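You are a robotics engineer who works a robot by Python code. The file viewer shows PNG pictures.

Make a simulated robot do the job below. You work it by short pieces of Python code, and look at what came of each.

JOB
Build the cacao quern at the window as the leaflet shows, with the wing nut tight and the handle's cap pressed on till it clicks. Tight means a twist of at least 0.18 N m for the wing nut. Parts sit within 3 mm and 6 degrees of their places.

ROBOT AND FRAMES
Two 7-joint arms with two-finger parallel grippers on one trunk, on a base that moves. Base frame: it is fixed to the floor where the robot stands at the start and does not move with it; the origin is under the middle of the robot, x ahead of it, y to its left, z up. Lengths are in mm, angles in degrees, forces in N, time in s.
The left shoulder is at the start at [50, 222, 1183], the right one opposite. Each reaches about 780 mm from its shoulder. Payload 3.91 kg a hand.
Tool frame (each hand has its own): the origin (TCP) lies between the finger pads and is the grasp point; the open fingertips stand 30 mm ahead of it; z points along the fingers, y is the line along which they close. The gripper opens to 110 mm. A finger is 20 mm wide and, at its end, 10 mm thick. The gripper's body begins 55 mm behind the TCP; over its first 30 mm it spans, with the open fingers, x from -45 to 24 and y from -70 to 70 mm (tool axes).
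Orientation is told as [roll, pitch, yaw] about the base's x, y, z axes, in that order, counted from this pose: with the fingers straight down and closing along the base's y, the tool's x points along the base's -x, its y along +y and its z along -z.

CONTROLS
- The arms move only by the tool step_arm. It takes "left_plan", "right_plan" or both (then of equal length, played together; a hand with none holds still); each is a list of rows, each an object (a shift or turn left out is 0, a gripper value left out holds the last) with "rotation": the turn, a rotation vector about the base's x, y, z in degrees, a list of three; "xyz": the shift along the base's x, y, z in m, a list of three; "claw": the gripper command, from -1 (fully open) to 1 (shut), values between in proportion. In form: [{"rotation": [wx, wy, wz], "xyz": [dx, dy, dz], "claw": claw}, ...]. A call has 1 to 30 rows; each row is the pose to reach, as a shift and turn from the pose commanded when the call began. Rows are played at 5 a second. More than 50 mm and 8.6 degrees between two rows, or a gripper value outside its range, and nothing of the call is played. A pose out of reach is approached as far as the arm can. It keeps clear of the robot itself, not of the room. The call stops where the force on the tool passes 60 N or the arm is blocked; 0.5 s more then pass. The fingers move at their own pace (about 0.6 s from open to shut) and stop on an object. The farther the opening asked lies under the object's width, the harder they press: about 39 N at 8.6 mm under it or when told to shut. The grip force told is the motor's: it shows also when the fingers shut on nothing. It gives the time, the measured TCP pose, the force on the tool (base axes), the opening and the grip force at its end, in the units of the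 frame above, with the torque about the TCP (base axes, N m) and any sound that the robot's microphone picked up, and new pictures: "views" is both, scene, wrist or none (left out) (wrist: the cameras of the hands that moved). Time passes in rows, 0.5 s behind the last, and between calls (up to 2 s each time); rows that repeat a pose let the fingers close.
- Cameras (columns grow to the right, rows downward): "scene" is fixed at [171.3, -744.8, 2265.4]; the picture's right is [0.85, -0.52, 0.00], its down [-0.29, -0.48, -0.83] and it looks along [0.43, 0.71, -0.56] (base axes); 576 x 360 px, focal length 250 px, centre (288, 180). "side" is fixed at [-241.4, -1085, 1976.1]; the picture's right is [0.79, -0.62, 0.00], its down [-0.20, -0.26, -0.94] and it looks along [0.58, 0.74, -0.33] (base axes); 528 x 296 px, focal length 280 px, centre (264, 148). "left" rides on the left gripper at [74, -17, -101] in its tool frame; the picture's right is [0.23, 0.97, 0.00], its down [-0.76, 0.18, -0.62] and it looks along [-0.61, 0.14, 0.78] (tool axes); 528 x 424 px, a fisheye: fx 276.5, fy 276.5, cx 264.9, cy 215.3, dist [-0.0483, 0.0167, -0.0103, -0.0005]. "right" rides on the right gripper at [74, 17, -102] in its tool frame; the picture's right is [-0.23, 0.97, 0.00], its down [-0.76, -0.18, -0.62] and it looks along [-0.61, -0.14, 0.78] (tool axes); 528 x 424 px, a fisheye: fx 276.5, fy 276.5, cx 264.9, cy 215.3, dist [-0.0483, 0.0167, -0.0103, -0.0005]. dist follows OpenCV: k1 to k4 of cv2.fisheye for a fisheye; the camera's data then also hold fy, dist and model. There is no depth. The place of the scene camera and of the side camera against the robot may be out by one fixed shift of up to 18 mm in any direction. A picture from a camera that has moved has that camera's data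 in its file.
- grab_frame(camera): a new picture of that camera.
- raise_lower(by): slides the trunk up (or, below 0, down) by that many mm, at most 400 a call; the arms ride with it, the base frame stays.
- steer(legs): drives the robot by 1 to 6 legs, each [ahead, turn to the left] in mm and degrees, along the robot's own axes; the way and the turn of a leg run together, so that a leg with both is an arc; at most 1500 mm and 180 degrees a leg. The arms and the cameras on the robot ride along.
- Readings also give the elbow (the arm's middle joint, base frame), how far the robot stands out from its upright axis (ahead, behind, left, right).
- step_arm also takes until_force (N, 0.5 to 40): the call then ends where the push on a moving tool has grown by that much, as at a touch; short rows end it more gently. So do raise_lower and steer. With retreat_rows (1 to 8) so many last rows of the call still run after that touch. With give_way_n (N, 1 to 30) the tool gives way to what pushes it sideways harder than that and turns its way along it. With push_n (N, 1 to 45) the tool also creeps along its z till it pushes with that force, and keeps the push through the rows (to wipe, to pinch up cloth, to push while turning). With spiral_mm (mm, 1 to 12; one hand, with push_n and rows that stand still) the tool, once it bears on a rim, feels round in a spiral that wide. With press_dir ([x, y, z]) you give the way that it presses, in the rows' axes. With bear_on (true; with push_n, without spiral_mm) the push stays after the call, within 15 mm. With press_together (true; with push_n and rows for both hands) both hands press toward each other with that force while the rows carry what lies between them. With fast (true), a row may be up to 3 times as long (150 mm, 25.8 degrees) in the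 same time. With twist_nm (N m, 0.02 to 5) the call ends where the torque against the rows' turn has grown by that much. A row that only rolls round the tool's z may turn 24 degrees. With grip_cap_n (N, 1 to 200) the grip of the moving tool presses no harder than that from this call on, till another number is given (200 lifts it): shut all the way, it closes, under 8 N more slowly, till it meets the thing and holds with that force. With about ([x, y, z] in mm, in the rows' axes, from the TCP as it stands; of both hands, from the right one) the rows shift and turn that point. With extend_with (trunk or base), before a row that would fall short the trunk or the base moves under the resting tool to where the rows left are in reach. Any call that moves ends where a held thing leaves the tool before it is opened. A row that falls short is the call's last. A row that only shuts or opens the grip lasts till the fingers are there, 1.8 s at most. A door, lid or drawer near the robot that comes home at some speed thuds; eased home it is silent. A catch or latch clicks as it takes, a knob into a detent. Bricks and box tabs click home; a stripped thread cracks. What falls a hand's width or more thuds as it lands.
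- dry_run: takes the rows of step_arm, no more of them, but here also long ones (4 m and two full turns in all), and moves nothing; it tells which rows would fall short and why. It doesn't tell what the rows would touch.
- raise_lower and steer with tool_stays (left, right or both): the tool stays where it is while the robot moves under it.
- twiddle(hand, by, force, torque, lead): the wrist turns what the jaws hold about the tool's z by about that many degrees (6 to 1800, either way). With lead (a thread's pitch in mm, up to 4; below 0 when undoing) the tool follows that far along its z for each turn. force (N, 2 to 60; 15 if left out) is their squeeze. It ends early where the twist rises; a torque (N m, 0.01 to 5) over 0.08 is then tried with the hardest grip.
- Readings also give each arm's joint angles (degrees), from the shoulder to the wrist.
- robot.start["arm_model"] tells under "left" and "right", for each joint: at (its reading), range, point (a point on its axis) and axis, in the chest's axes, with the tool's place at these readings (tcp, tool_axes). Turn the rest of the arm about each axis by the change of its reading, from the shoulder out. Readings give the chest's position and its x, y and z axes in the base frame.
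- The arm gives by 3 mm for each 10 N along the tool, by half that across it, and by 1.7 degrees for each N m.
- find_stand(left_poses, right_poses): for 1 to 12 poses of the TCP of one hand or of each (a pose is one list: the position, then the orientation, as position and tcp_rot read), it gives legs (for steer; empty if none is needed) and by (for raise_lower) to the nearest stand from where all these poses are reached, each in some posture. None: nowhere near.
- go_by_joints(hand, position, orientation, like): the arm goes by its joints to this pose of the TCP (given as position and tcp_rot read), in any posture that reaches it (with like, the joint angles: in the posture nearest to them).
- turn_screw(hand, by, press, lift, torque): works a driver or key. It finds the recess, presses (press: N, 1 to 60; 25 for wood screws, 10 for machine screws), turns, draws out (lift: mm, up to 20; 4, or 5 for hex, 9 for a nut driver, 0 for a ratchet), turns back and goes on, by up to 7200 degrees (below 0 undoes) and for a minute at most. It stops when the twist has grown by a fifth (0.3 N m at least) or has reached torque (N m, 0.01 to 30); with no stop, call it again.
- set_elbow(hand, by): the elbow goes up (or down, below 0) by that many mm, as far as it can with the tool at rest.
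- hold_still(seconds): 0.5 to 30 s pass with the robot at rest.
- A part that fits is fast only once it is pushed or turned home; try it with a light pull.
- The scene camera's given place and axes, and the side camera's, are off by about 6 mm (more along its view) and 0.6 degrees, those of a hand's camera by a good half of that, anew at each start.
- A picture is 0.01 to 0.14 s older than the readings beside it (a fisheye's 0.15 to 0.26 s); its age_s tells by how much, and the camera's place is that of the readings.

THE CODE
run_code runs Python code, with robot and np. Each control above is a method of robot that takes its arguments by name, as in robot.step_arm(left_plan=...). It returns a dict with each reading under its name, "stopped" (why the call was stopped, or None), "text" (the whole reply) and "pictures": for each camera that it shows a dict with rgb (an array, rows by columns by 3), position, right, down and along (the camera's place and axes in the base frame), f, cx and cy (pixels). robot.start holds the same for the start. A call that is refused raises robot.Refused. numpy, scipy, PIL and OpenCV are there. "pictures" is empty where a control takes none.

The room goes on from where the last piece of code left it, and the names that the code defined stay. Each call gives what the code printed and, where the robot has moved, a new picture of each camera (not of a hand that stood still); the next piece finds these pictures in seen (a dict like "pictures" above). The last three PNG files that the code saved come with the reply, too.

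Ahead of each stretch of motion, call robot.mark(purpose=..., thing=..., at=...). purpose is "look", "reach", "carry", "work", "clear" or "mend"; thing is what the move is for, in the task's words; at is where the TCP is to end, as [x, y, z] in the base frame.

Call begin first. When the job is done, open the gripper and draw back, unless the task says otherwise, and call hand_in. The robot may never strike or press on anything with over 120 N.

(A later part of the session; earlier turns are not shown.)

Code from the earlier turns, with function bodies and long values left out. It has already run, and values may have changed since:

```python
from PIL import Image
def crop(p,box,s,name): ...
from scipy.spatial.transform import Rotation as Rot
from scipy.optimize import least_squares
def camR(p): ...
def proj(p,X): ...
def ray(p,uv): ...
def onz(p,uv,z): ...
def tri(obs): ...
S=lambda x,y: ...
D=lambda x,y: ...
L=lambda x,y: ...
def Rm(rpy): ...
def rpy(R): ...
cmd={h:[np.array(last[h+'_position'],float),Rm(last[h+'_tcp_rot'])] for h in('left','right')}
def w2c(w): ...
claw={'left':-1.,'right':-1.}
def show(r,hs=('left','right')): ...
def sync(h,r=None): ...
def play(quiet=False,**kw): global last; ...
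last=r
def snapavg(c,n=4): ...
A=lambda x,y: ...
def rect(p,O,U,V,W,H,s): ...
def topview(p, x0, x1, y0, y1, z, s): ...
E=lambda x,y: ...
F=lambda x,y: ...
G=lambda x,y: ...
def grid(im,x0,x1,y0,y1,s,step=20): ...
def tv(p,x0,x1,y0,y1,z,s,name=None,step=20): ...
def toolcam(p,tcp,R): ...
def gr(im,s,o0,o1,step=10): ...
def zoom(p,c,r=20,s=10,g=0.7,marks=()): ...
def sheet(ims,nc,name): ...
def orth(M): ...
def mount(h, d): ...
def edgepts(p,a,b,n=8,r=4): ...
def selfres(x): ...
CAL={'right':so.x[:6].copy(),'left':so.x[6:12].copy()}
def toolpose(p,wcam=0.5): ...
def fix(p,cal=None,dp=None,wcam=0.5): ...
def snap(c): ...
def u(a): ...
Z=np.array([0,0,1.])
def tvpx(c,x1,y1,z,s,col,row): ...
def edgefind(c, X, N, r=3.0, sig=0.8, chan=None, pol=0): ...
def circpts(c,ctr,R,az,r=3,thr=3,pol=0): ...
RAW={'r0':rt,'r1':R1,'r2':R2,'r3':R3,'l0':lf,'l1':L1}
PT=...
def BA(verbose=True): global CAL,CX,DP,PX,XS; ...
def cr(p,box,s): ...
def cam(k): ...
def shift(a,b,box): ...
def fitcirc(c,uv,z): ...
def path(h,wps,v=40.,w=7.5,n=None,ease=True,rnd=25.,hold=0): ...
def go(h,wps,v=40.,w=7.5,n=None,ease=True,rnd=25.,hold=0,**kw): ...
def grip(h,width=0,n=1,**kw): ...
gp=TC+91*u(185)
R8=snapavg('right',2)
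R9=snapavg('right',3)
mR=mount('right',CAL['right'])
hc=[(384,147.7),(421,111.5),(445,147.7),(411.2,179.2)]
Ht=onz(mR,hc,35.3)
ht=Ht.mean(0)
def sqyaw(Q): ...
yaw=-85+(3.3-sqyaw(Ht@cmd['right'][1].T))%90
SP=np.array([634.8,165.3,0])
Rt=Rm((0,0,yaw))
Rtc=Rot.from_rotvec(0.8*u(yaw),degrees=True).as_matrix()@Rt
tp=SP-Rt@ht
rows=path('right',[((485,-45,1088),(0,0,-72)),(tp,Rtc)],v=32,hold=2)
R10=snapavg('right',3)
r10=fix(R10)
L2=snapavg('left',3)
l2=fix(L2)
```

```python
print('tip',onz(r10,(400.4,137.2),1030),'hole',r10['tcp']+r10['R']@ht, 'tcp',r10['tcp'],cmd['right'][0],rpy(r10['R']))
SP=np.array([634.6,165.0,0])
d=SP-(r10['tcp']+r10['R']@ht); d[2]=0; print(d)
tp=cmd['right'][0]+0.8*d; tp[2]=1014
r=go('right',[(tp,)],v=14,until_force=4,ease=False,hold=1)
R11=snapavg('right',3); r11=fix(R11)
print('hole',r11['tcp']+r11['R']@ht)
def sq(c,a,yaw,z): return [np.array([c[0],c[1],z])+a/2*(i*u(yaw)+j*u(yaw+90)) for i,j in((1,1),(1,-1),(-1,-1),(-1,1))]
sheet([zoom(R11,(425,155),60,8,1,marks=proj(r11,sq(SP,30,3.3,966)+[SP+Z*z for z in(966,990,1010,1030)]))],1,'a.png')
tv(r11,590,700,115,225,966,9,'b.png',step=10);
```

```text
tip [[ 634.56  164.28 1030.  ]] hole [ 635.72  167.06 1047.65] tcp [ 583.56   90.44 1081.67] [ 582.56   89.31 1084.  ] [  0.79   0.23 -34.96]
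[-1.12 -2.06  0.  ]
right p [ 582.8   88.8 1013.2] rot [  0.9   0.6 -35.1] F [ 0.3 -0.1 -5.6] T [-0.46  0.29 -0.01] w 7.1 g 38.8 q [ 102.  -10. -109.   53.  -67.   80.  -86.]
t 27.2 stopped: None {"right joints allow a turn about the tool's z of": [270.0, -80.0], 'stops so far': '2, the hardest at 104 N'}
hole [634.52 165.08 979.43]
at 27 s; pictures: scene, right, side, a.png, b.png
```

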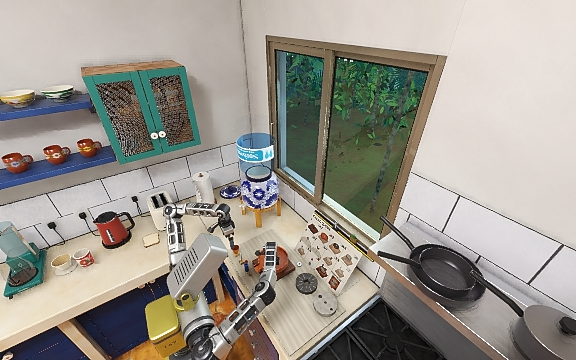

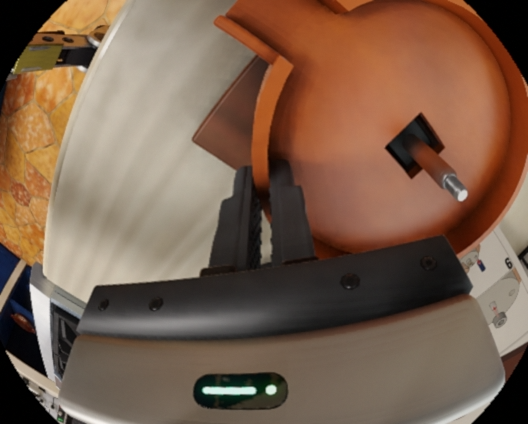

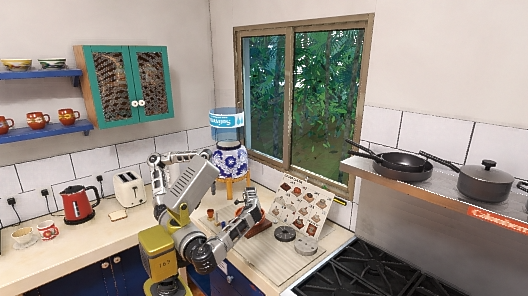

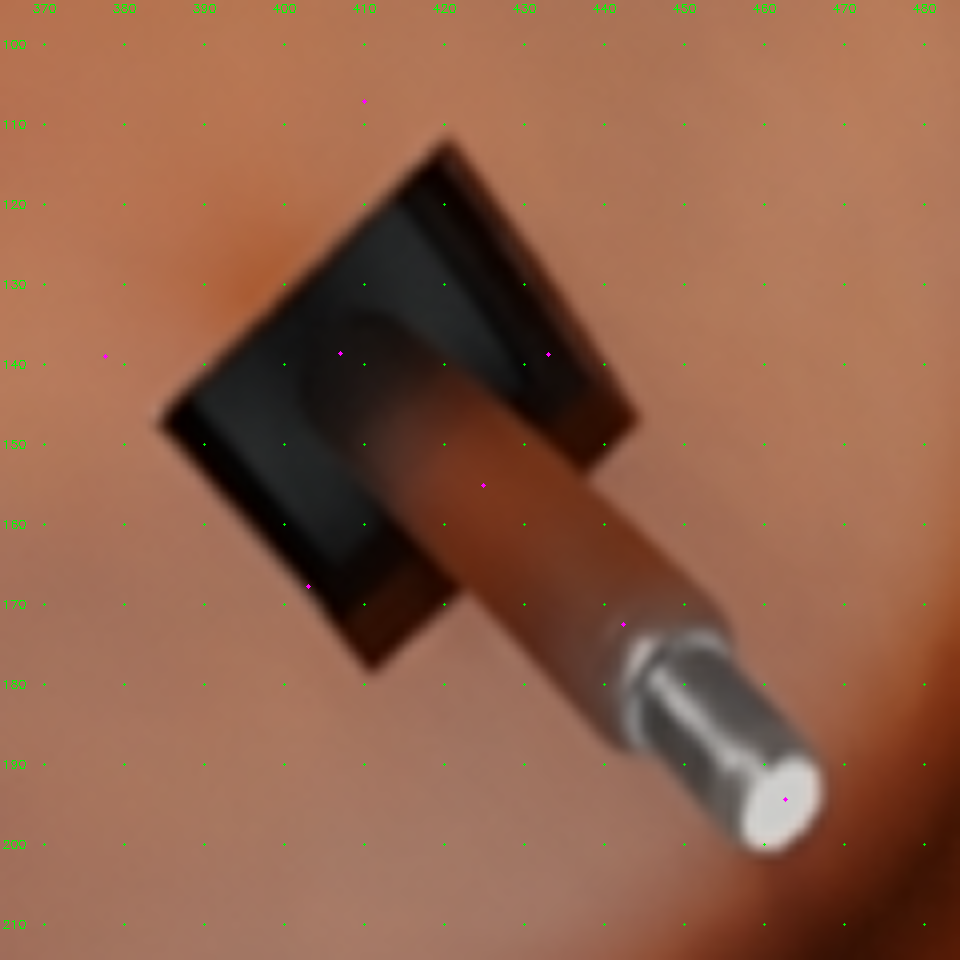

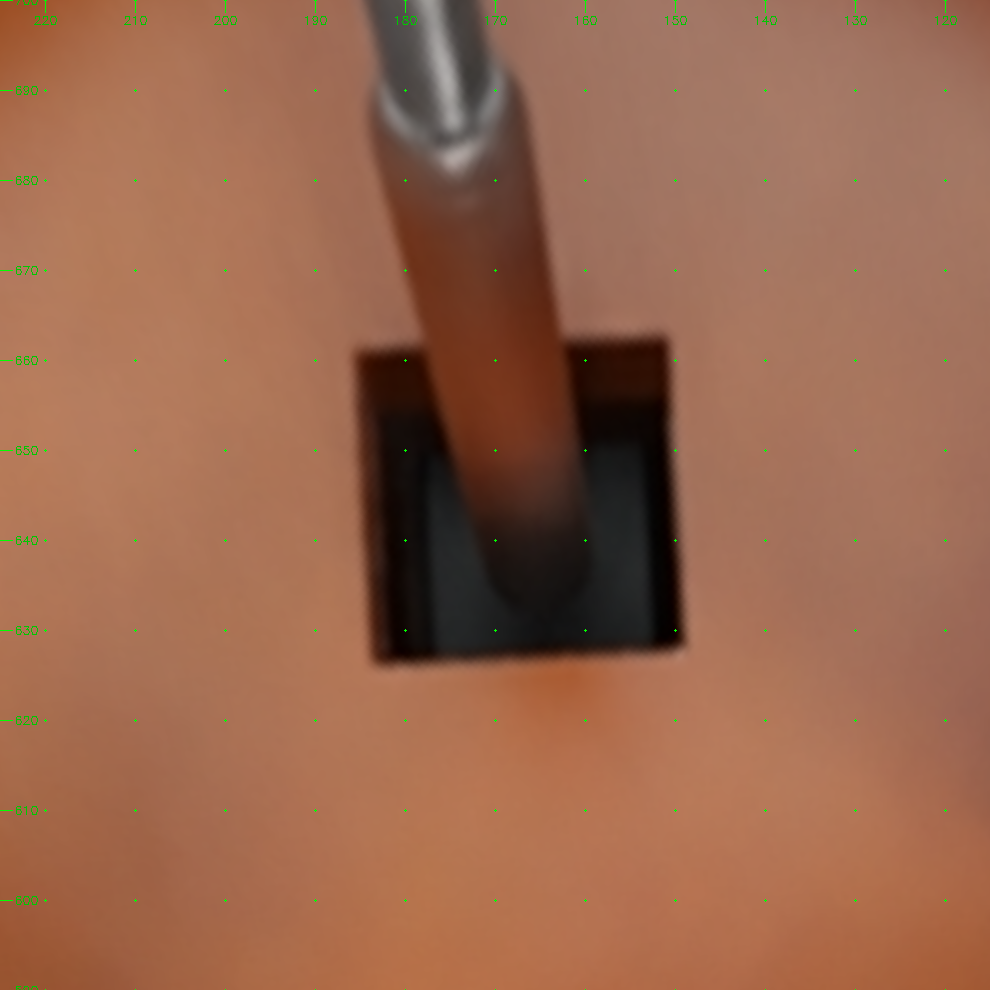

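```python
tp=cmd['right'][0].copy(); tp[2]=976
r=go('right',[(tp,)],v=4,until_force=5,ease=False)
R12=snapavg('right',3); r12=fix(R12)
print('hole',r12['tcp']+r12['R']@ht)
sheet([zoom(R12,(440,170),70,6,1)],1,'a.png')
```

```text
right p [583.3  87.4 982.6] rot [  1.1   0.5 -35.1] F [ 0.7  1.5 -4.5] T [-0.46  0.26 -0.02] w 7.1 g 38.8 q [  99.  -10. -110.   53.  -69.   78.  -86.]
t 29.8 stopped: stopped in row 10 (right hand): the force on the tool changed by as much as was asked; the commanded pose now lies on the row's line, as far along as the tool got {"right joints allow a turn about the tool's z of": [270.0, -80.0], 'stops so far': '2, the hardest at 104 N', 'stopped in row 10 (right hand)': "the force on the tool changed by as much as was asked; the commanded pose now lies on the row's line, as far along as the tool got"}
hole [635.23 164.12 949.48]
at 30 s; pictures: scene, right, side, a.png
```

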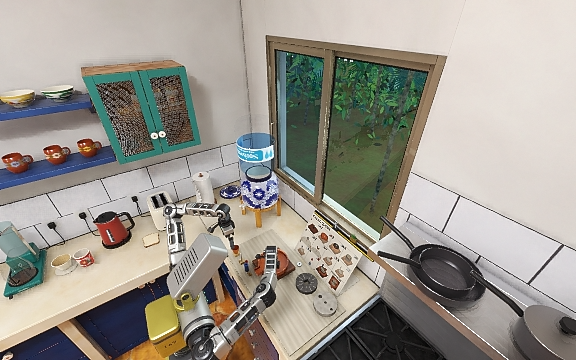

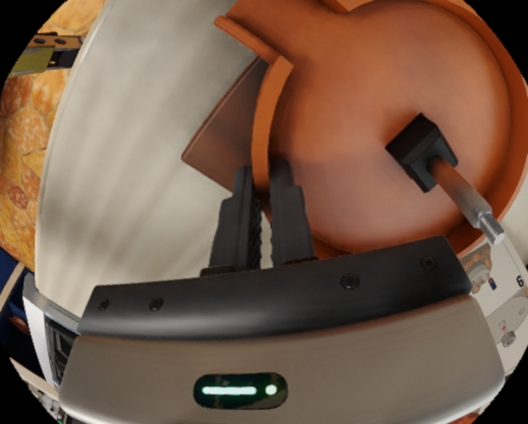

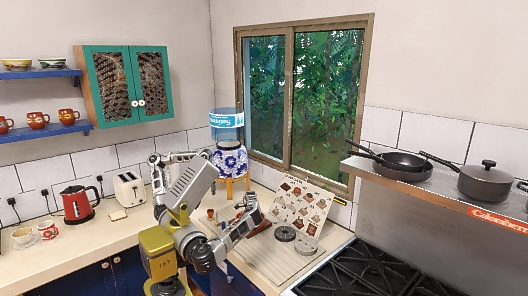

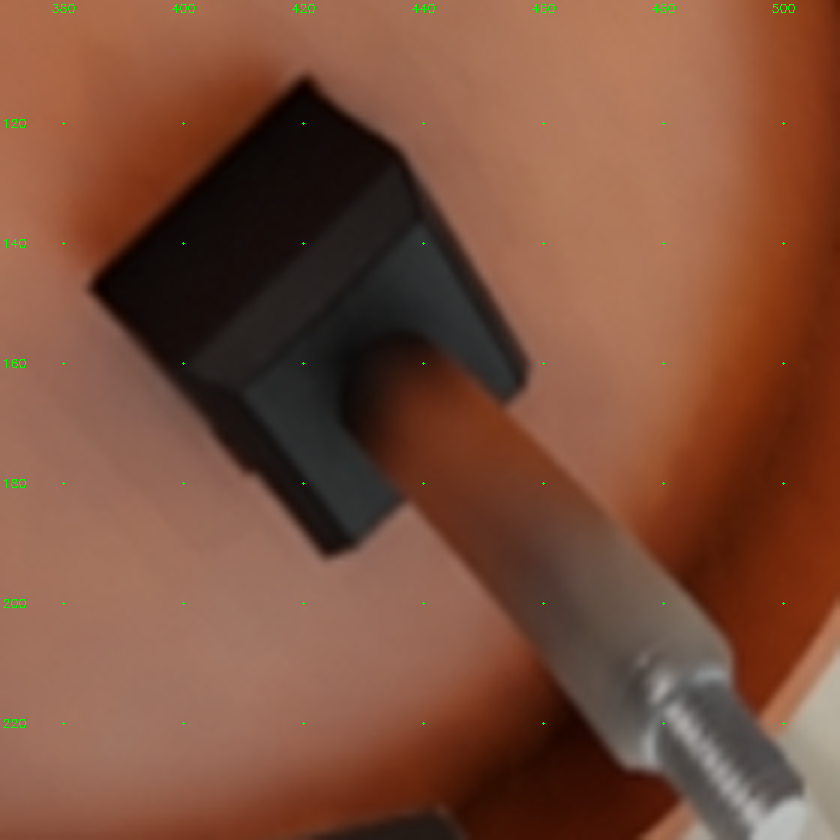

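```python
tp=cmd['right'][0].copy(); tp[2]-=2.0
r=go('right',[(tp,Rot.from_rotvec(-0.8*u(yaw),degrees=True).as_matrix()@cmd['right'][1])],n=2,ease=False,hold=2)
R13=snapavg('right',3); r13=fix(R13)
print('hole',r13['tcp']+r13['R']@ht)
tv(r13,480,780,20,310,940,4,'b.png');
```

```text
right p [583.5  87.1 982.6] rot [  0.6   0.6 -35.1] F [2.  1.5 0. ] T [-0.27  0.21  0.04] w 7.1 g 39.0 q [  99.  -10. -110.   52.  -68.   78.  -86.]
t 30.8 stopped: None {'left_mean force': [-0.04, -0.59, 0.34], 'right_mean force': [1.05, 1.69, -1.01], "right joints allow a turn about the tool's z of": [270.0, -80.0], 'stops so far': '2, the hardest at 104 N'}
hole [634.75 163.46 948.12]
at 31 s; pictures: scene, side, b.png
```

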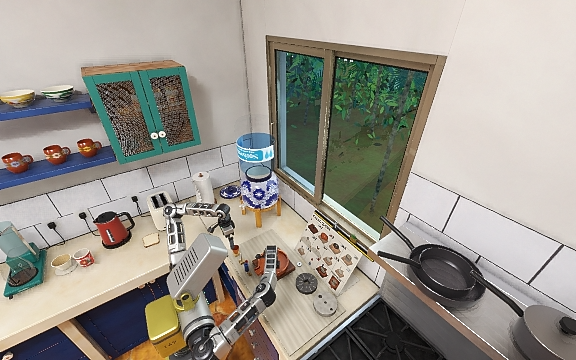

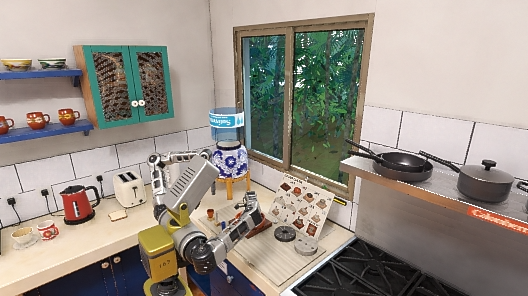

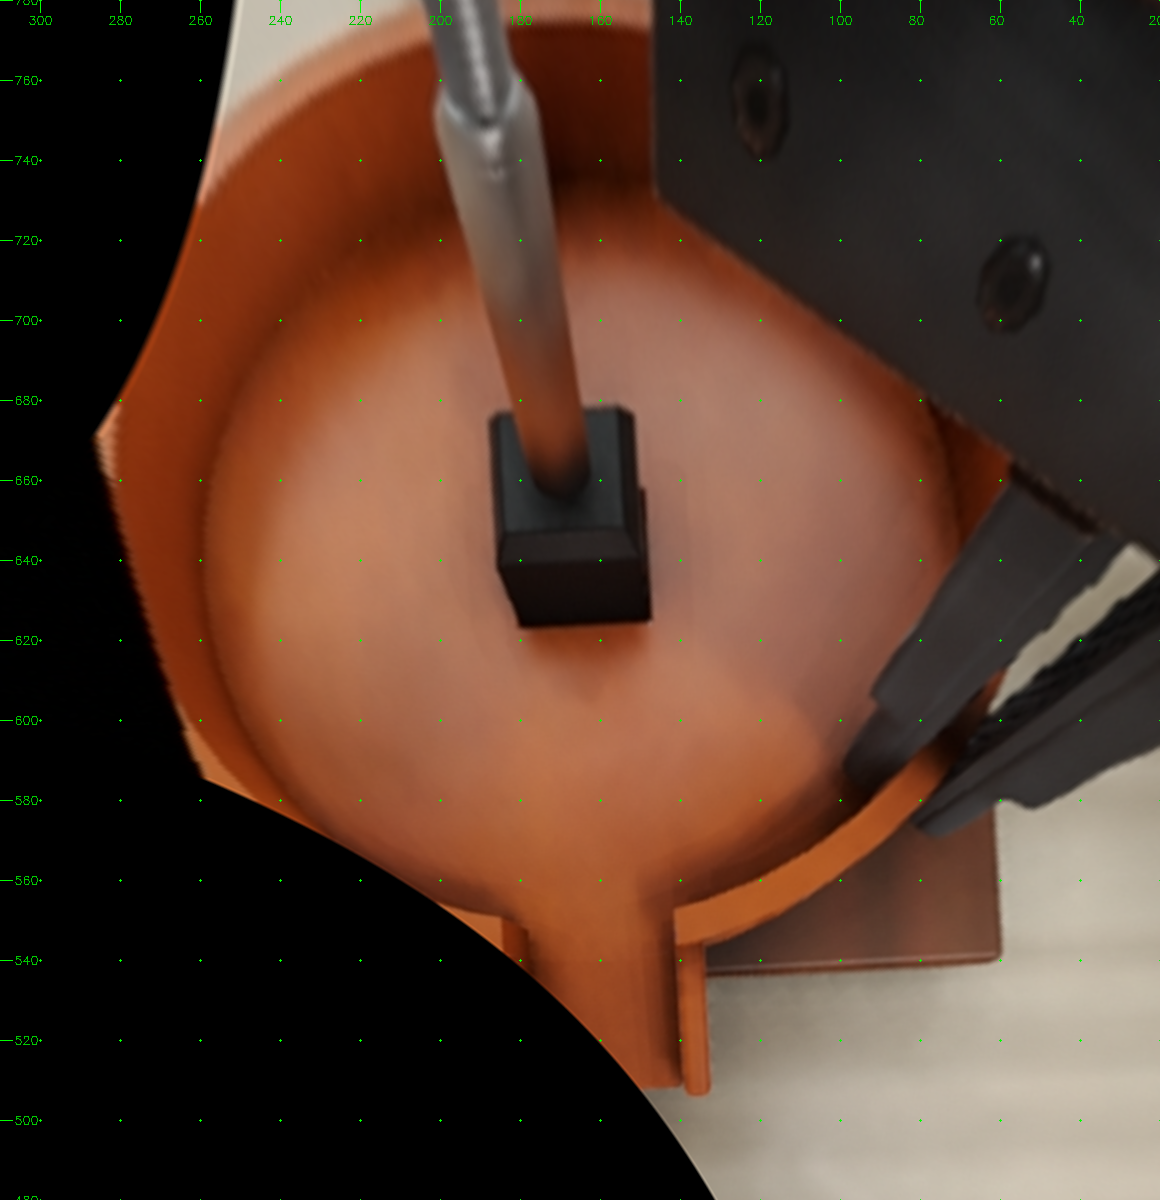

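```python
from scipy.spatial import cKDTree
def boxpts(lo,hi,st=6):
    ax=[np.linspace(a,b,max(2,int(np.ceil((b-a)/st))+1)) for a,b in zip(lo,hi)]
    g=np.stack(np.meshgrid(*ax,indexing='ij'),-1).reshape(-1,3)
    m=np.any(np.isclose(g,lo)|np.isclose(g,hi),axis=1); return g[m]
def handpts(h,w,fingers=True):
    sy=17 if h=='right' else -17
    Ps=[boxpts((-45,-70,-85),(24,70,-55),10),boxpts((-45,-62,-130),(30,62,-85),12),boxpts((-42,-42,-235),(42,42,-130),15),boxpts((60,sy-20,-135),(100,sy+20,-92),10)]
    if fingers:
        for s in(1,-1):
            a,b=sorted((s*w/2,s*(w/2+10))); Ps.append(boxpts((-10,a,0),(10,b,30),3))
            a,b=sorted((s*w/2,s*(w/2+15))); Ps.append(boxpts((-10,a,-55),(10,b,0),5))
    return np.vstack(Ps)
TAB=911.
def cyl(c,R,z0,z1,Ri=None):
    def f(X):
        rr=np.hypot(X[:,0]-c[0],X[:,1]-c[1]); a=rr-R if Ri is None else np.maximum(rr-R,Ri-rr); b=np.maximum(X[:,2]-z1,z0-X[:,2])
        return np.where((a<0)&(b<0),np.maximum(a,b),np.hypot(np.maximum(a,0),np.maximum(b,0)))
    return f
def box(c,hx,hy,yaw,z0,z1):
    def f(X):
        d=X-np.r_[c[:2],0]; q=np.c_[np.abs(d@u(yaw))-hx,np.abs(d@u(yaw+90))-hy,np.maximum(X[:,2]-z1,z0-X[:,2])]
        return np.linalg.norm(np.maximum(q,0),axis=1)+np.minimum(q.max(1),0)
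    return f
ENV={'table':lambda X:np.where(X[:,0]>370,X[:,2]-TAB,200),'base':box(SP,100,100,3.3,TAB,941),'tray':cyl(SP,94.5,941,969,88),'spout':box(SP-110*u(3.3),20,24,3.3,941,962),'spindle':cyl(SP,6,941,1030),
 'dark':cyl((743,-48.5),65,TAB,937),'light':cyl((755,-207),65,TAB,940),'spacer':cyl((776,77),15,TAB,926),
 'leaflet':lambda X:np.where(np.abs(X[:,1]-10)<230,-((X-np.array([825,10,911]))@(u(3.3)*0.84-Z*0.54)),200),
 'nut':cyl((480,189.5),20,TAB,932),'blue':cyl((479,232.6),13,TAB,965),'pin':cyl((479,302),7,TAB,995),'pinblock':box((479,302),15,15,3.3,TAB,932),'hopper':cyl((472,381),23,TAB,975),'cap':cyl((502,289),9,TAB,927)}
def poses(h,rows):
    p0,Ra=cmd[h]; out=[];
    for r_ in rows: out.append((p0+1000*np.array(r_['xyz']),Rot.from_rotvec(r_['rotation'],degrees=True).as_matrix()@Ra,(1-r_['claw'])*55))
    return out
def clear(plans,skip=(),thr=30,first=0):
    n=max(len(v) for v in plans.values()); ps={h:(poses(h,plans[h]) if h in plans else [(cmd[h][0],cmd[h][1],(1-claw[h])*55)]*n) for h in cmd}
    best={}
    for i in range(first,n):
        X={h:ps[h][i][0]+handpts(h,ps[h][i][2])@ps[h][i][1].T for h in cmd}
        ds={'hands':cKDTree(X['left']).query(X['right'])[0].min()}
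        for h in plans:
            for k,f in ENV.items():
                if k not in skip: ds[h[0]+':'+k]=f(X[h]).min()
        for k,v in ds.items():
            if v<best.get(k,(thr,))[0]: best[k]=(round(float(v),1),i)
    print('rows',n,'clear',best)
def cup(C,phi,beta,w,zc,off=0.):
    b=np.radians(beta); x=-u(phi)*np.cos(b)+Z*np.sin(b); z=-u(phi)*np.sin(b)-Z*np.cos(b); R=np.c_[x,np.cross(z,x),z]
    c=np.sqrt(65**2-(w/2)**2)
    return np.r_[C[:2],0]+c*u(phi)+zc*Z-10*x-30*z,R
def pair(C,psi,s,beta,w,zc,off=0.):
    pl,Rl=cup(C,psi+90+s,beta,w,zc); pr,Rr=cup(C,psi-90-s,beta,w,zc)
    return {'left':(pl+off*u(psi+90),Rl),'right':(pr-off*u(psi+90),Rr)}
def both(wl,wr,hold=0,**kw):
    n=max(len(path('left',wl,**kw)),len(path('right',wr,**kw))); kw.pop('n',None)
    return {'left':path('left',wl,n=n,hold=hold,**kw),'right':path('right',wr,n=n,hold=hold,**kw)}
def dry(pl): print(robot.dry_run(**{h+'_plan':v for h,v in pl.items()})['text'])
def run(pl,**kw): return play(**{h+'_plan':v for h,v in pl.items()},**kw)
DK=np.array([743,-48.5,0]); G0=pair(DK,4,25,27,100,929+35,6)
print(G0,[rpy(G0[h][1]) for h in G0])
p=cmd['right'][0]
pl=both([((540,190,1190),(0,0,55),100),(G0['left'][0]+np.array([-15,25,70]),G0['left'][1]),G0['left']],
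        [(p+Z*55,None,None),((670,-60,1055),Rot.from_rotvec([15,-5,0],degrees=True).as_matrix()@Rm((0,0,-85)),100),G0['right']],hold=1)
clear(pl,first=3); dry(pl)
```

```text
{'left': (array([711.52,  13.52, 986.19]), array([[ 0.43, -0.87,  0.22],
       [-0.78, -0.48, -0.4 ],
       [ 0.45,  0.  , -0.89]])), 'right': (array([ 720.46, -114.29,  986.19]), array([[ 0.32,  0.93,  0.16],
       [ 0.83, -0.36,  0.42],
       [ 0.45, -0.  , -0.89]]))} [array([  0.,  27., 119.]), array([  -0.,   27., -111.])]
rows 24 clear {'r:spindle': (28.0, 3), 'r:dark': (23.4, 23), 'r:light': (20.5, 22), 'l:dark': (23.4, 23)}
left hand would fall short: row 13, 14, 15, 16, 17, 18, 19, 20, 21, 22, 23, 24 (row 13: joint 1, 2 at its end (1 is at the shoulder); short by 13.0 mm and 3.0 degrees; the last pose is in reach with the trunk moved by -100.0 mm; with extend_with the robot looks for a place from which the rows are in reach)
at 31 s; pictures: scene, side
```

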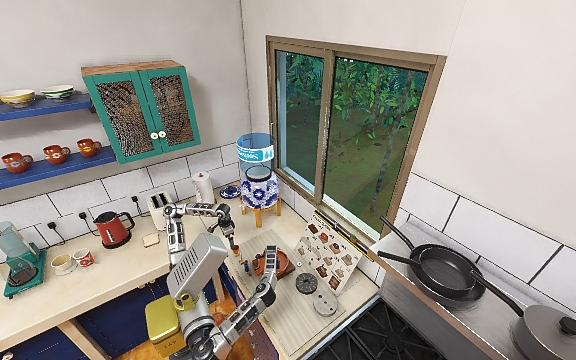

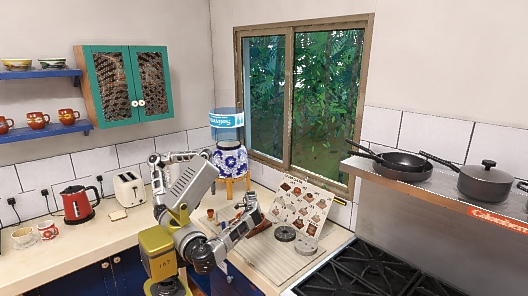

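```python
AM=robot.start['arm_model']
def fk(h,q,chest=None):
    m=AM[h]; R=np.eye(3); t=np.zeros(3); pts=[]
    for i in range(7):
        pts.append(R@np.array(m['point'][i])+t)
        Ri=Rot.from_rotvec(np.array(m['axis'][i])/np.linalg.norm(m['axis'][i])*np.radians(q[i]-m['at'][i])).as_matrix(); pt=np.array(m['point'][i])
        t=R@(pt-Ri@pt)+t; R=R@Ri
    c,Rc=chest or (np.array(last['chest position']),np.array(last['chest axes']).T)
    return c+Rc@(R@np.array(m['tcp'])+t),Rc@R@orth(np.array(m['tool_axes']).T),[c+Rc@p for p in pts]
def ik(h,p,R,q0,chest=None,wq=0.02):
    lo,hi=np.array(AM[h]['range']).T
    def f(q):
        a,b,_=fk(h,q,chest); return np.r_[a-p,3*Rot.from_matrix(b@R.T).as_rotvec(degrees=True),wq*(q-q0)]
    s=least_squares(f,np.clip(q0,lo+2.1,hi-2.1),bounds=(lo+2,hi-2)); return s.x,np.linalg.norm(s.fun[:6])
for h in cmd: print(fk(h,last[h+'_joint angles'])[0],last[h+'_position'])
qn=np.array([100,5,-105,50,-80,65,-10.])
for h in cmd:
    q,e=ik(h,*G0[h],qn); print(h,q,e,fk(h,q)[2][3])
q0=np.array(last['left_joint angles'])
for tgt in[(np.array([640,90,1130.]),G0['left'][1]),(np.array([540,200,1150.]),Rm((0,15,90))),(np.array([690,45,1080.]),G0['left'][1])]:
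    q1,e=ik('left',*tgt,qn); print(q1,e)
    for s in np.linspace(0,1,7):
        a,b,pts=fk('left',q0+s*(q1-q0)); print('   ',a,b[:,2],'elbow',pts[3])
```

```text
[ 403.01  249.74 1231.91] [402.5, 249.0, 1232.8]
[582.98  88.17 981.83] [583.5, 87.1, 982.6]
left [ 90.32   9.22 -97.72  47.85 -72.93  59.87 -26.37] 0.005944590577272289 [ 432.24  251.06 1181.1 ]
right [ 88.7   19.72 -93.82  45.76 -68.25  66.89 -47.64] 0.011798778352882679 [ 422.57 -303.07 1174.46]
[107.64  31.15 -95.51  77.82 -69.21  70.61 -15.06] 0.006734159075414328
    [ 403.01  249.74 1231.91] [ 0. -0. -1.] elbow [ 192.9   442.48 1375.59]
    [ 424.19  343.31 1232.28] [ 0.19 -0.28 -0.94] elbow [ 137.39  493.12 1308.25]
    [ 454.92  389.3  1189.59] [ 0.3  -0.51 -0.8 ] elbow [ 136.56  518.31 1222.59]
    [ 511.9   360.98 1139.33] [ 0.3  -0.68 -0.67] elbow [ 189.82  514.9  1156.52]
    [ 573.03  269.95 1114.81] [ 0.2  -0.74 -0.64] elbow [ 273.07  483.84 1139.44]
    [ 612.64  162.   1114.95] [ 0.13 -0.66 -0.74] elbow [ 350.    429.81 1179.29]
    [ 640.   90. 1130.] [ 0.22 -0.4  -0.89] elbow [ 388.35  359.85 1260.63]
[113.35  48.87 -93.96  92.82 -63.31  91.98 -43.46] 0.009112363832451975
    [ 403.01  249.74 1231.91] [ 0. -0. -1.] elbow [ 192.9   442.48 1375.59]
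    [ 404.23  336.66 1233.69] [ 0.12 -0.2  -0.97] elbow [ 133.26  486.3  1321.96]
    [ 412.4   380.28 1200.58] [ 0.19 -0.41 -0.89] elbow [ 120.32  513.08 1249.11]
    [ 443.84  367.94 1160.41] [ 0.16 -0.57 -0.8 ] elbow [ 155.74  520.28 1188.66]
    [ 485.38  311.49 1138.72] [ 0.06 -0.63 -0.78] elbow [ 221.95  507.78 1167.07]
    [ 517.6   242.89 1137.55] [-0.02 -0.52 -0.85] elbow [ 289.55  477.75 1195.08]
    [ 540.01  200.   1150.  ] [-0.   -0.26 -0.97] elbow [ 329.27  433.94 1264.44]
[100.47  18.08 -95.99  59.97 -70.61  67.25 -21.15] 0.0036537593941896288
    [ 403.01  249.74 1231.91] [ 0. -0. -1.] elbow [ 192.9   442.48 1375.59]
    [ 435.25  354.49 1230.27] [ 0.21 -0.33 -0.92] elbow [ 141.16  497.68 1297.84]
    [ 476.22  408.27 1171.68] [ 0.33 -0.57 -0.75] elbow [ 147.83  520.13 1201.99]
    [ 545.41  371.26 1099.96] [ 0.31 -0.73 -0.6 ] elbow [ 210.95  506.41 1129.38]
    [ 615.61  258.4  1060.28] [ 0.19 -0.79 -0.59] elbow [ 302.76  458.99 1110.64]
    [ 658.51  130.04 1055.53] [ 0.1  -0.68 -0.72] elbow [ 383.43  385.45 1151.66]
    [ 690.   45. 1080.] [ 0.22 -0.4  -0.89] elbow [ 419.94  296.36 1232.62]
at 31 s; pictures: none, as the robot has not moved
```

```python
robot.mark(purpose='clear',thing='tray',at=(cmd['right'][0]+Z*55).tolist())
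r=grip('right',30,quiet=True)
p=cmd['right'][0]
rows=path('right',[(p+Z*55,None,30),((670,-60,1055),Rot.from_rotvec([15,-5,0],degrees=True).as_matrix()@Rm((0,0,-85)),100),(G0['right'][0]+Z*10,G0['right'][1])],hold=1,rnd=15)
clear({'right':rows}); print([round(x['claw'],2) for x in rows]); print([np.round(np.array(x['xyz'])*1000) for x in rows[:5]])
dry({'right':rows})
```

```text
rows 16 clear {'r:base': (21.3, 0), 'r:tray': (9.2, 0), 'r:spindle': (24.9, 0), 'r:light': (28.6, 14)}
[0.45, 0.45, -0.82, -0.82, -0.82, -0.82, -0.82, -0.82, -0.82, -0.82, -0.82, -0.82, -0.82, -0.82, -0.82, -0.82]
[array([ 0.,  0., 12.]), array([ 0., -0., 44.]), array([  8., -13.,  57.]), array([ 19., -32.,  59.]), array([ 30., -51.,  62.])]
every row is in reach
at 32 s; pictures: scene, right, side
```

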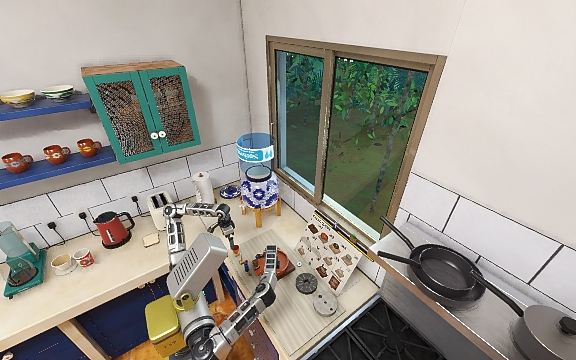

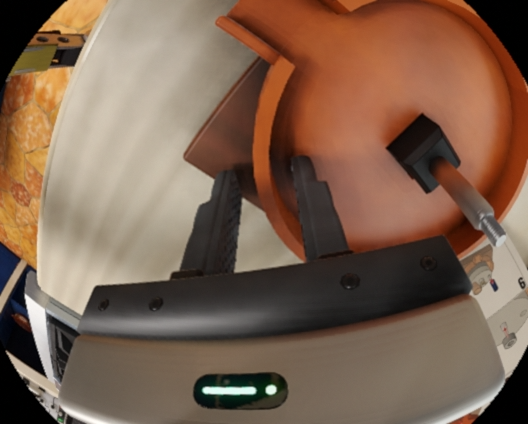

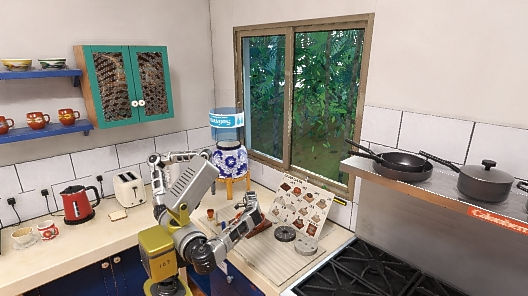

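```python
for x in rows[:6]: x['claw']=w2c(30)
robot.mark(purpose='reach',thing='dark bed stone',at=(G0['right'][0]-Z*35).tolist())
r=play(right_plan=rows)
R14=snapavg('right',3); r14=fix(R14)
tg=np.array([645,85,1120.]); q1,e=ik('left',tg,G0['left'][1],qn)
robot.mark(purpose='reach',thing='dark bed stone',at=(G0['left'][0]-Z*35).tolist())
r=robot.go_by_joints(hand='left',position=tg.tolist(),orientation=rpy(G0['left'][1]).tolist(),like=q1.tolist()); last=r; show(r); sync('left')
L3=snapavg('left',3); l3=fix(L3)
Image.fromarray(np.hstack([tv(r14,650,850,-290,40,937,2.6),tv(l3,650,850,-190,140,937,2.6)])).save('a.png')
```

```text
right p [ 722.  -112.3  996.3] rot [  -0.1   26.9 -111. ] F [-0.7 -0.7  0.4] T [-0.04 -0.02  0.01] w 100.3 g 0.0 q [  93.   18. -104.   45.  -58.   65.  -50.]
t 35.3 stopped: None {"right joints allow a turn about the tool's z of": [230.0, -120.0], 'stops so far': '2, the hardest at 104 N'}
left p [ 646.6   85.5 1119.6] rot [ -0.1  26.8 118.8] F [-0.3  0.3  0.4] T [ 0.02 -0.01 -0.02] w 110.0 g 0.1 q [105.  30. -94.  77. -72.  70. -15.]
right p [ 721.  -111.9  994.4] rot [  -0.1   26.8 -110.9] F [ 0.5 -0.1 -0.4] T [-0.02 -0.02  0.  ] w 100.3 g 0.0 q [  93.   18. -105.   44.  -57.   64.  -50.]
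t 40.0 stopped: None {'stops so far': '2, the hardest at 104 N'}
at 40 s; pictures: scene, right, left, side, a.png
```

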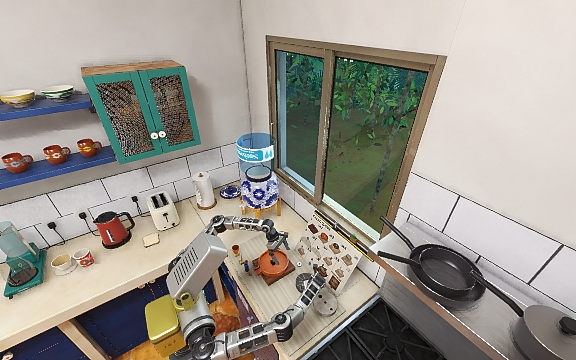

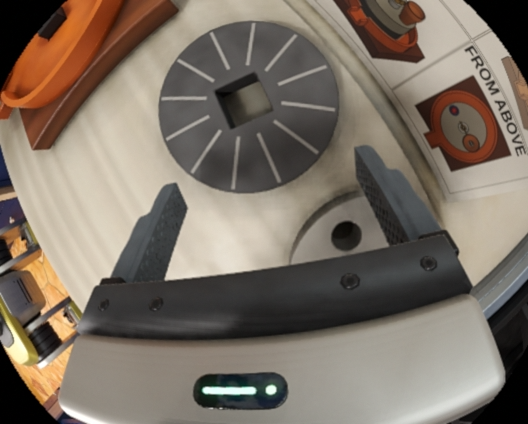

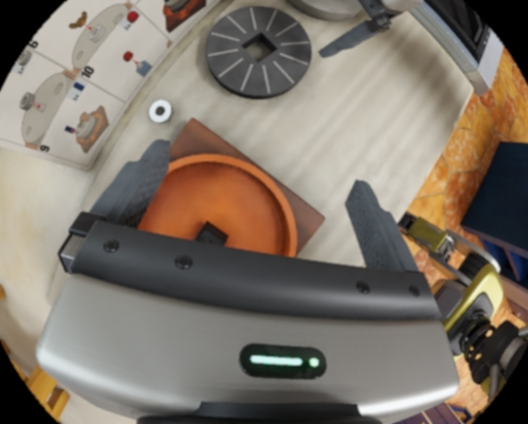

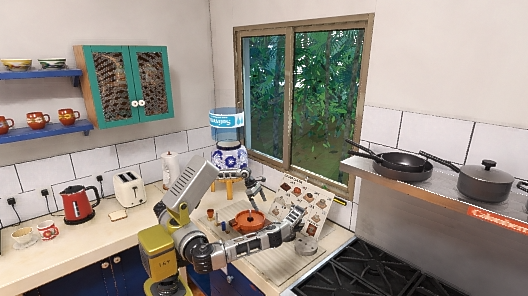

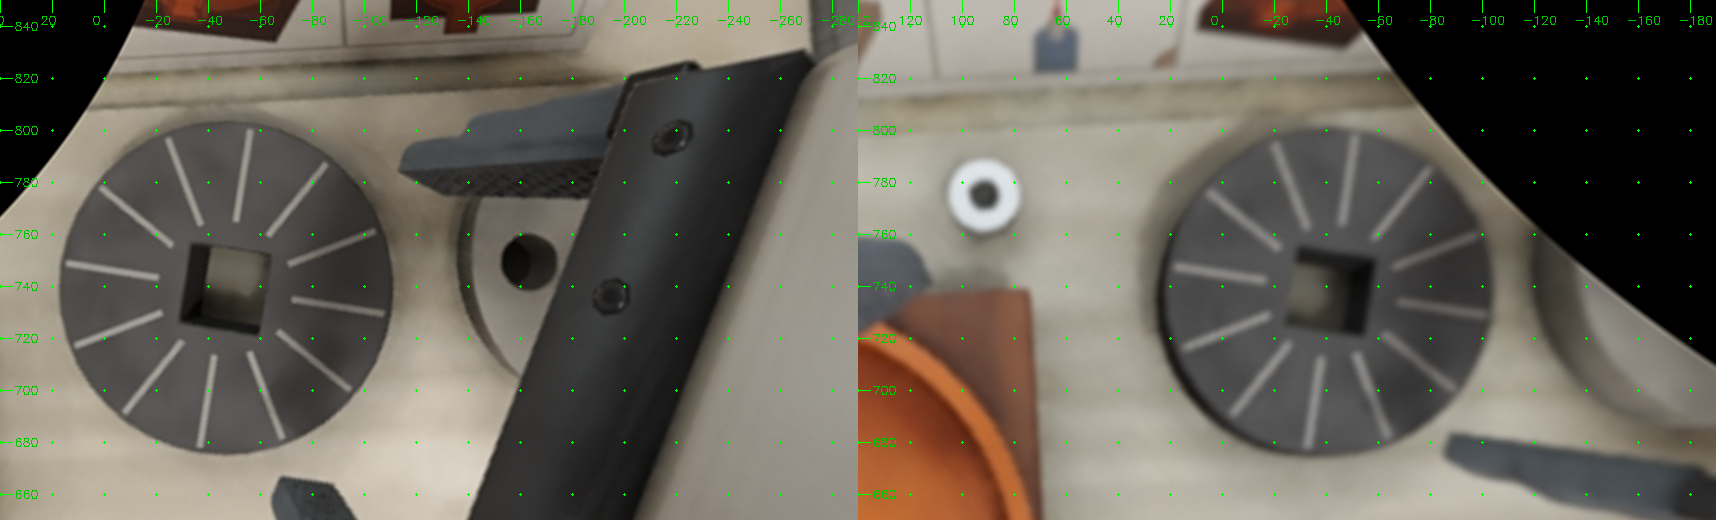

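```python
DK=np.array([739.3,-46.3,0]); G0=pair(DK,4,25,27,100,928+22,6)
pl=both([(G0['left'][0]+np.array([-8,12,45]),None,100),G0['left']],[G0['right']],hold=2,v=35)
clear(pl); dry(pl)
r=run(pl)
R15=snapavg('right',3); r15=fix(R15); L4=snapavg('left',3); l4=fix(L4)
Image.fromarray(np.hstack([tv(r15,660,820,-130,40,935,5),tv(l4,660,820,-130,40,935,5)])).save('a.png')
for c in(r15,l4): print(c['tcp'],fitcirc(c,circpts(c,DK+Z*935,65,np.r_[0:360:8],r=6,thr=8),935))
print(G0['right'][0],G0['left'][0])
```

```text
rows 9 clear {'r:light': (14.0, 8), 'r:dark': (11.7, 6), 'l:dark': (14.1, 8), 'l:table': (29.9, 6), 'l:spacer': (28.0, 6), 'r:table': (29.9, 6)}
every row is in reach
left p [705.9  14.7 972.8] rot [ -0.1  26.8 118.8] F [ 0.5 -0.1  0.5] T [-0.01  0.   -0.02] w 100.0 g 0.0 q [ 88.  10. -96.  50. -76.  59. -25.]
right p [ 716.1 -112.1  971.8] rot [  -0.1   26.8 -110.9] F [ 0.1  0.7 -0.2] T [-0.01  0.01 -0.01] w 100.3 g 0.1 q [  92.   19. -106.   47.  -58.   61.  -49.]
t 42.1 stopped: None {'left_mean force': [-0.1, -0.27, -0.45], 'right_mean force': [-0.3, -0.24, 0.24], "left joints allow a turn about the tool's z of": [140.0, -200.0], "right joints allow a turn about the tool's z of": [230.0, -120.0], 'stops so far': '2, the hardest at 104 N'}
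[ 716.42 -111.27  972.12] (array([738.32, -46.33,  64.56]), np.float64(1.064277867120614))
[705.47  14.84 972.31] (array([739.11, -45.31,  64.66]), np.float64(1.0481303710262666))
[ 716.76 -112.09  972.19] [707.82  15.72 972.19]
at 42 s; pictures: scene, right, left, side, a.png
```

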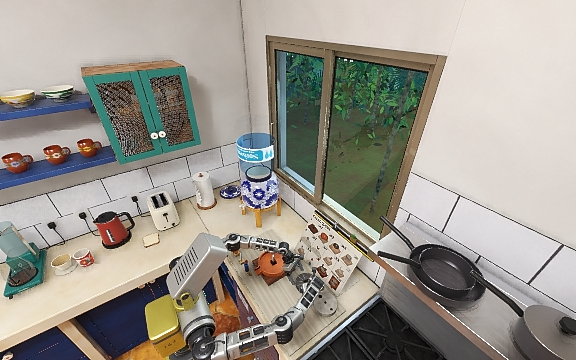

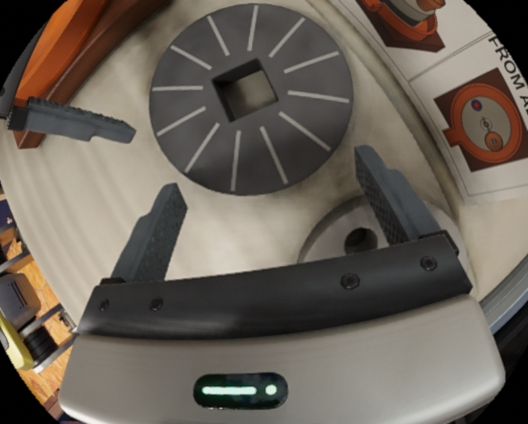

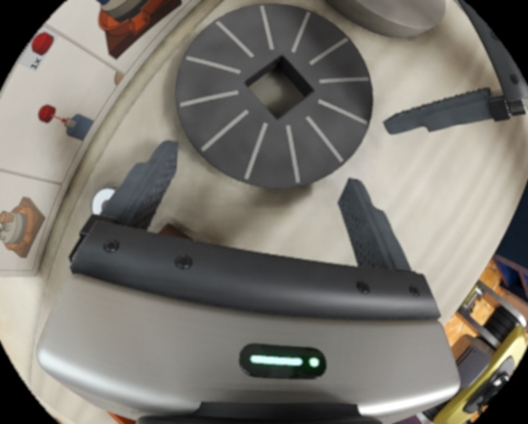

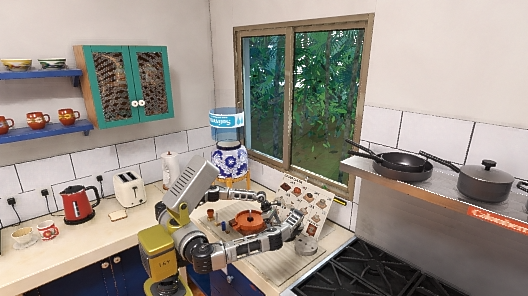

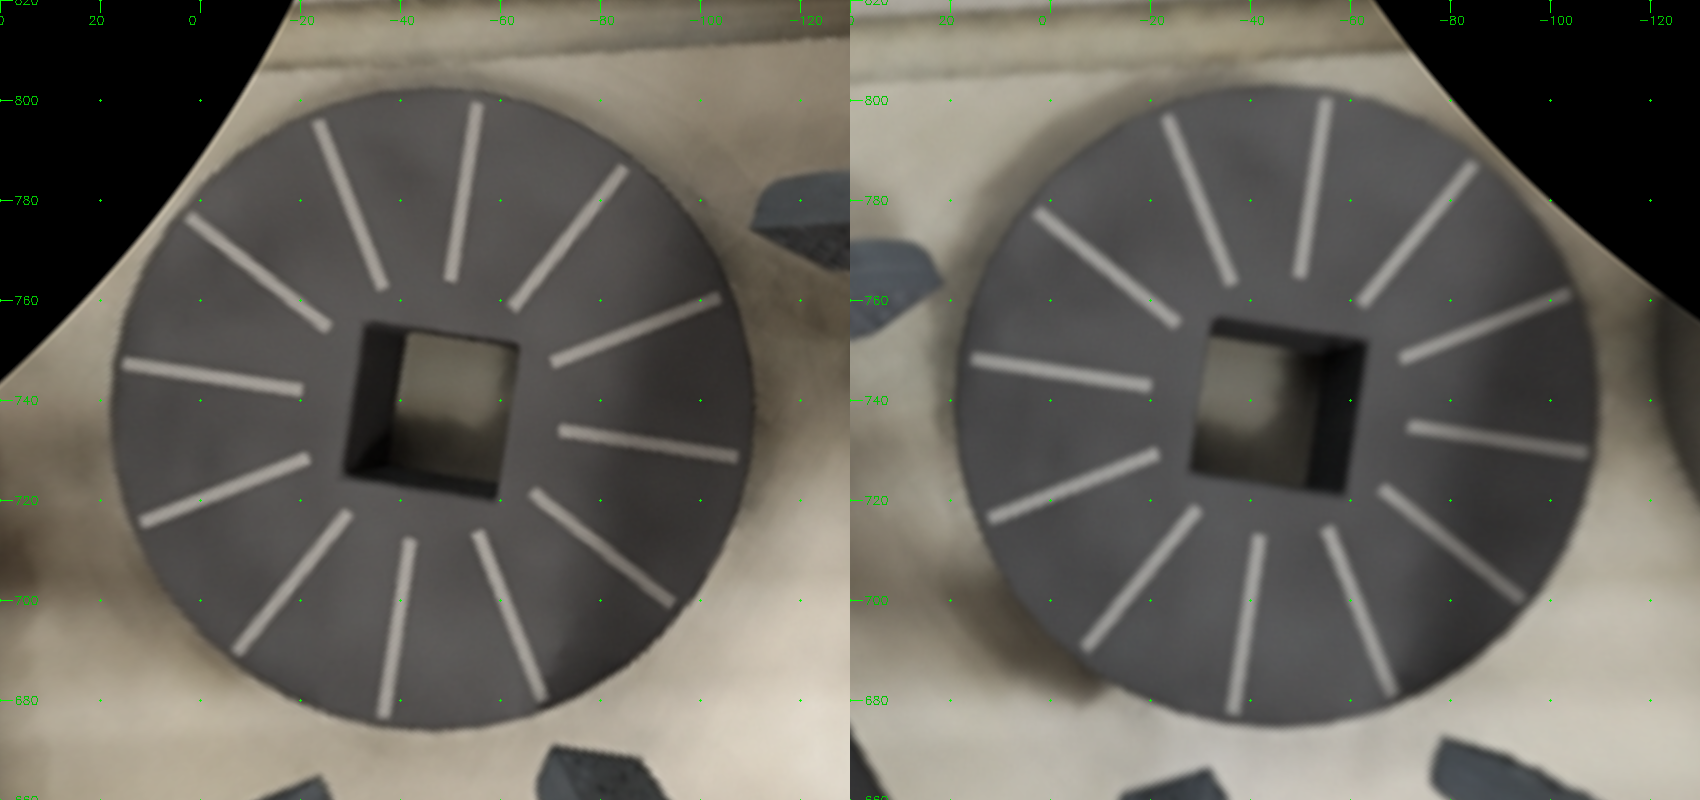

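```python
a=lambda x,y:tvpx(r15,820,40,935,5,x,y); b=lambda x,y:tvpx(l4,820,40,935,5,x-850,y)
tops=[((365,321),(1213,317)),((521,345),(1368,341)),((498,500),(1346,496)),((343,476),(1190,472))]
for p_,q_ in tops: print(tri([(r15,a(*p_)),(l4,b(*q_))]))
print(r15['position'],l4['position'])
def depth(c,top,bot,z):
    T=onz(c,top,z)[0]; zs=np.arange(z-45,z,0.1); e=[np.linalg.norm(proj(c,(T[0],T[1],k))[0]-bot) for k in zs]; return zs[np.argmin(e)],min(e)
print(depth(r15,a(365,321),a(407,333),934),depth(l4,b(1368,341),b(1325,354),934))
RAW.update(r14=R14,r15=R15,l4=L4,r10=R10,r11=R11)
for i,(p_,q_) in enumerate(tops): PT['dk%d'%i]={'r15':a(*p_),'l4':b(*q_)}
ends=[((478,102),(1327,98)),((738,458),(1588,453)),((384,718),(1234,714)),((123,363),(971,358))]
e14=[(250,128),(385,314),(200,448),(66,263)]
for i,(p_,q_) in enumerate(ends): PT['dg%d'%i]={'r15':a(*p_),'l4':b(*q_),'r14':tvpx(r14,850,40,937,2.6,*e14[i])}
PT['sp'].update(r10=(400.4,137.2),r11=(462.2,194.7))
BA()
```

```text
(array([756.26, -32.74, 934.51]), [array([ 0.5, -0.4]), array([0.5, 0.4])])
(array([751.48, -63.97, 934.16]), [array([ 0.6, -0.4]), array([0.5, 0.4])])
(array([720.36, -59.45, 934.52]), [array([ 0.5, -0.4]), array([0.5, 0.4])])
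(array([725.15, -28.21, 934.19]), [array([ 0.5, -0.4]), array([0.6, 0.4])])
[ 740.    -97.54 1095.15] [ 729.36    4.97 1102.59]
(np.float64(909.7000000000047), np.float64(0.5571521089052399)) (np.float64(910.0000000000048), np.float64(0.3238099155694333))
cost 29.17566975997334 322 {'right': array([ 0.32, -0.13,  1.54, -0.02,  0.41, -0.34]), 'left': array([ 2.68,  0.62, -6.32, -0.02, -0.19, -0.  ])} [0.53 0.33 0.83 0.09 0.12 0.1  0.53 0.37 0.87 0.11 0.13 0.11] [ 22.68 -62.63  25.02  45.61   9.49  55.21  29.91]
r0 [ 0.05  0.04 -0.02  0.02  0.02  0.01]
r1 [-0.05 -0.1   0.02 -0.03 -0.   -0.03]
r2 [-0.1   0.18 -0.13  0.02  0.01 -0.01]
r3 [ 0.18 -0.23  0.04 -0.01 -0.01 -0.  ]
l0 [ 0.28 -0.12  0.13 -0.01 -0.04 -0.01]
l1 [-0.33 -0.01 -0.05  0.    0.03 -0.01]
r14 [-0.3   0.05 -0.55 -0.01  0.01  0.03]
r15 [ 0.67 -0.15  0.26  0.01 -0.   -0.03]
l4 [-0.19  0.1   0.15 -0.   -0.   -0.01]
r10 [-0.06  0.27 -0.01  0.    0.    0.01]
r11 [ 0.03 -0.02  0.02  0.   -0.   -0.  ]
lpin [ 761.91 -257.32  932.32] [2.01 1.95 2.79]
lc [ 758.89 -209.31  932.49] [1.98 1.64 2.86]
lfeed [ 755.98 -164.63  933.08] [1.98 1.35 2.95]
sp [ 634.29  164.67 1030.37] [1.35 0.59 1.68]
NLt [530.97 257.13 939.2 ] [1.36 1.1  2.25]
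blue [479.19 232.39 963.98] [1.15 0.9  1.88]
nut [481.01 189.39 917.43] [3.71 1.26 8.22]
tha [ 564.21 -159.19  918.07] [0.83 0.85 1.93]
thb [ 566.03 -191.03  916.9 ] [0.85 0.99 1.82]
thc [ 535.03 -192.84  916.49] [0.7  0.94 1.74]
thd [ 533.36 -161.16  916.58] [0.67 0.79 1.76]
dk0 [756.6  -32.74 934.32] [0.55 0.51 1.75]
dk1 [751.79 -64.08 933.95] [0.54 0.47 1.77]
dk2 [720.54 -59.5  934.26] [0.57 0.47 1.75]
dk3 [725.38 -28.15 934.  ] [0.55 0.53 1.74]
dg0 [800.71 -55.62 934.61] [0.79 0.46 1.79]
dg1 [ 728.99 -107.94  934.71] [0.54 0.64 1.87]
dg2 [676.93 -36.69 935.17] [0.81 0.49 1.71]
dg3 [748.33  15.97 934.43] [0.53 0.81 1.78]
trayin [ 549.76 -176.07  939.16   87.97] [0.62 0.66 1.26 0.43]
at 42 s; pictures: none, as the robot has not moved
```

```python
TAB=910.
ENV['dark']=cyl((738.6,-46.1),64.8,TAB,934.3)
def sync2(h,c): cmd[h]=[c['tcp'].copy(),c['R'].copy()]
sync2('right',r15); sync2('left',l4)
DK=np.array([738.6,-46.1,0]); G1=pair(DK,4,25,27,100,929,4.5); G2=pair(DK,4,25,27,100,926.5,0.8)
pl=both([G1['left'],G2['left']],[G1['right'],G2['right']],v=5,ease=False,rnd=0,hold=1)
clear(pl); dry(pl)
r=run(pl,until_force=5)
R16=snapavg('right',2); r16=fix(R16); L5=snapavg('left',2); l5=fix(L5)
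print(r16['tcp'],G2['right'][0],l5['tcp'],G2['left'][0])
```

```text
rows 7 clear {'l:table': (7.4, 5), 'l:tray': (13.0, 4), 'l:dark': (0.4, 5), 'l:spacer': (22.4, 4), 'r:table': (7.4, 5), 'r:dark': (0.4, 5), 'r:light': (6.1, 4), 'l:base': (24.6, 4), 'hands': (26.2, 6)}
every row is in reach
left p [707.3   9.6 949.2] rot [  0.4  27.1 119.5] F [-0.1  0.9 -0.8] T [-0.02 -0.01  0.  ] w 100.0 g 0.0 q [ 85.   9. -96.  47. -77.  57. -26.]
right p [ 715.8 -108.1  948. ] rot [   0.    27.3 -110.9] F [-0.5 -1.   0.9] T [-0.02  0.06  0.04] w 100.3 g 0.2 q [  89.   18. -105.   46.  -58.   59.  -51.]
t 43.9 stopped: None {"left joints allow a turn about the tool's z of": [140.0, -200.0], "right joints allow a turn about the tool's z of": [230.0, -120.0], 'stops so far': '2, the hardest at 104 N'}
[ 715.68 -107.48  948.64] [ 715.7  -106.71  948.69] [706.86  10.26 949.23] [707.49  10.73 948.69]
at 44 s; pictures: scene, right, left, side
```

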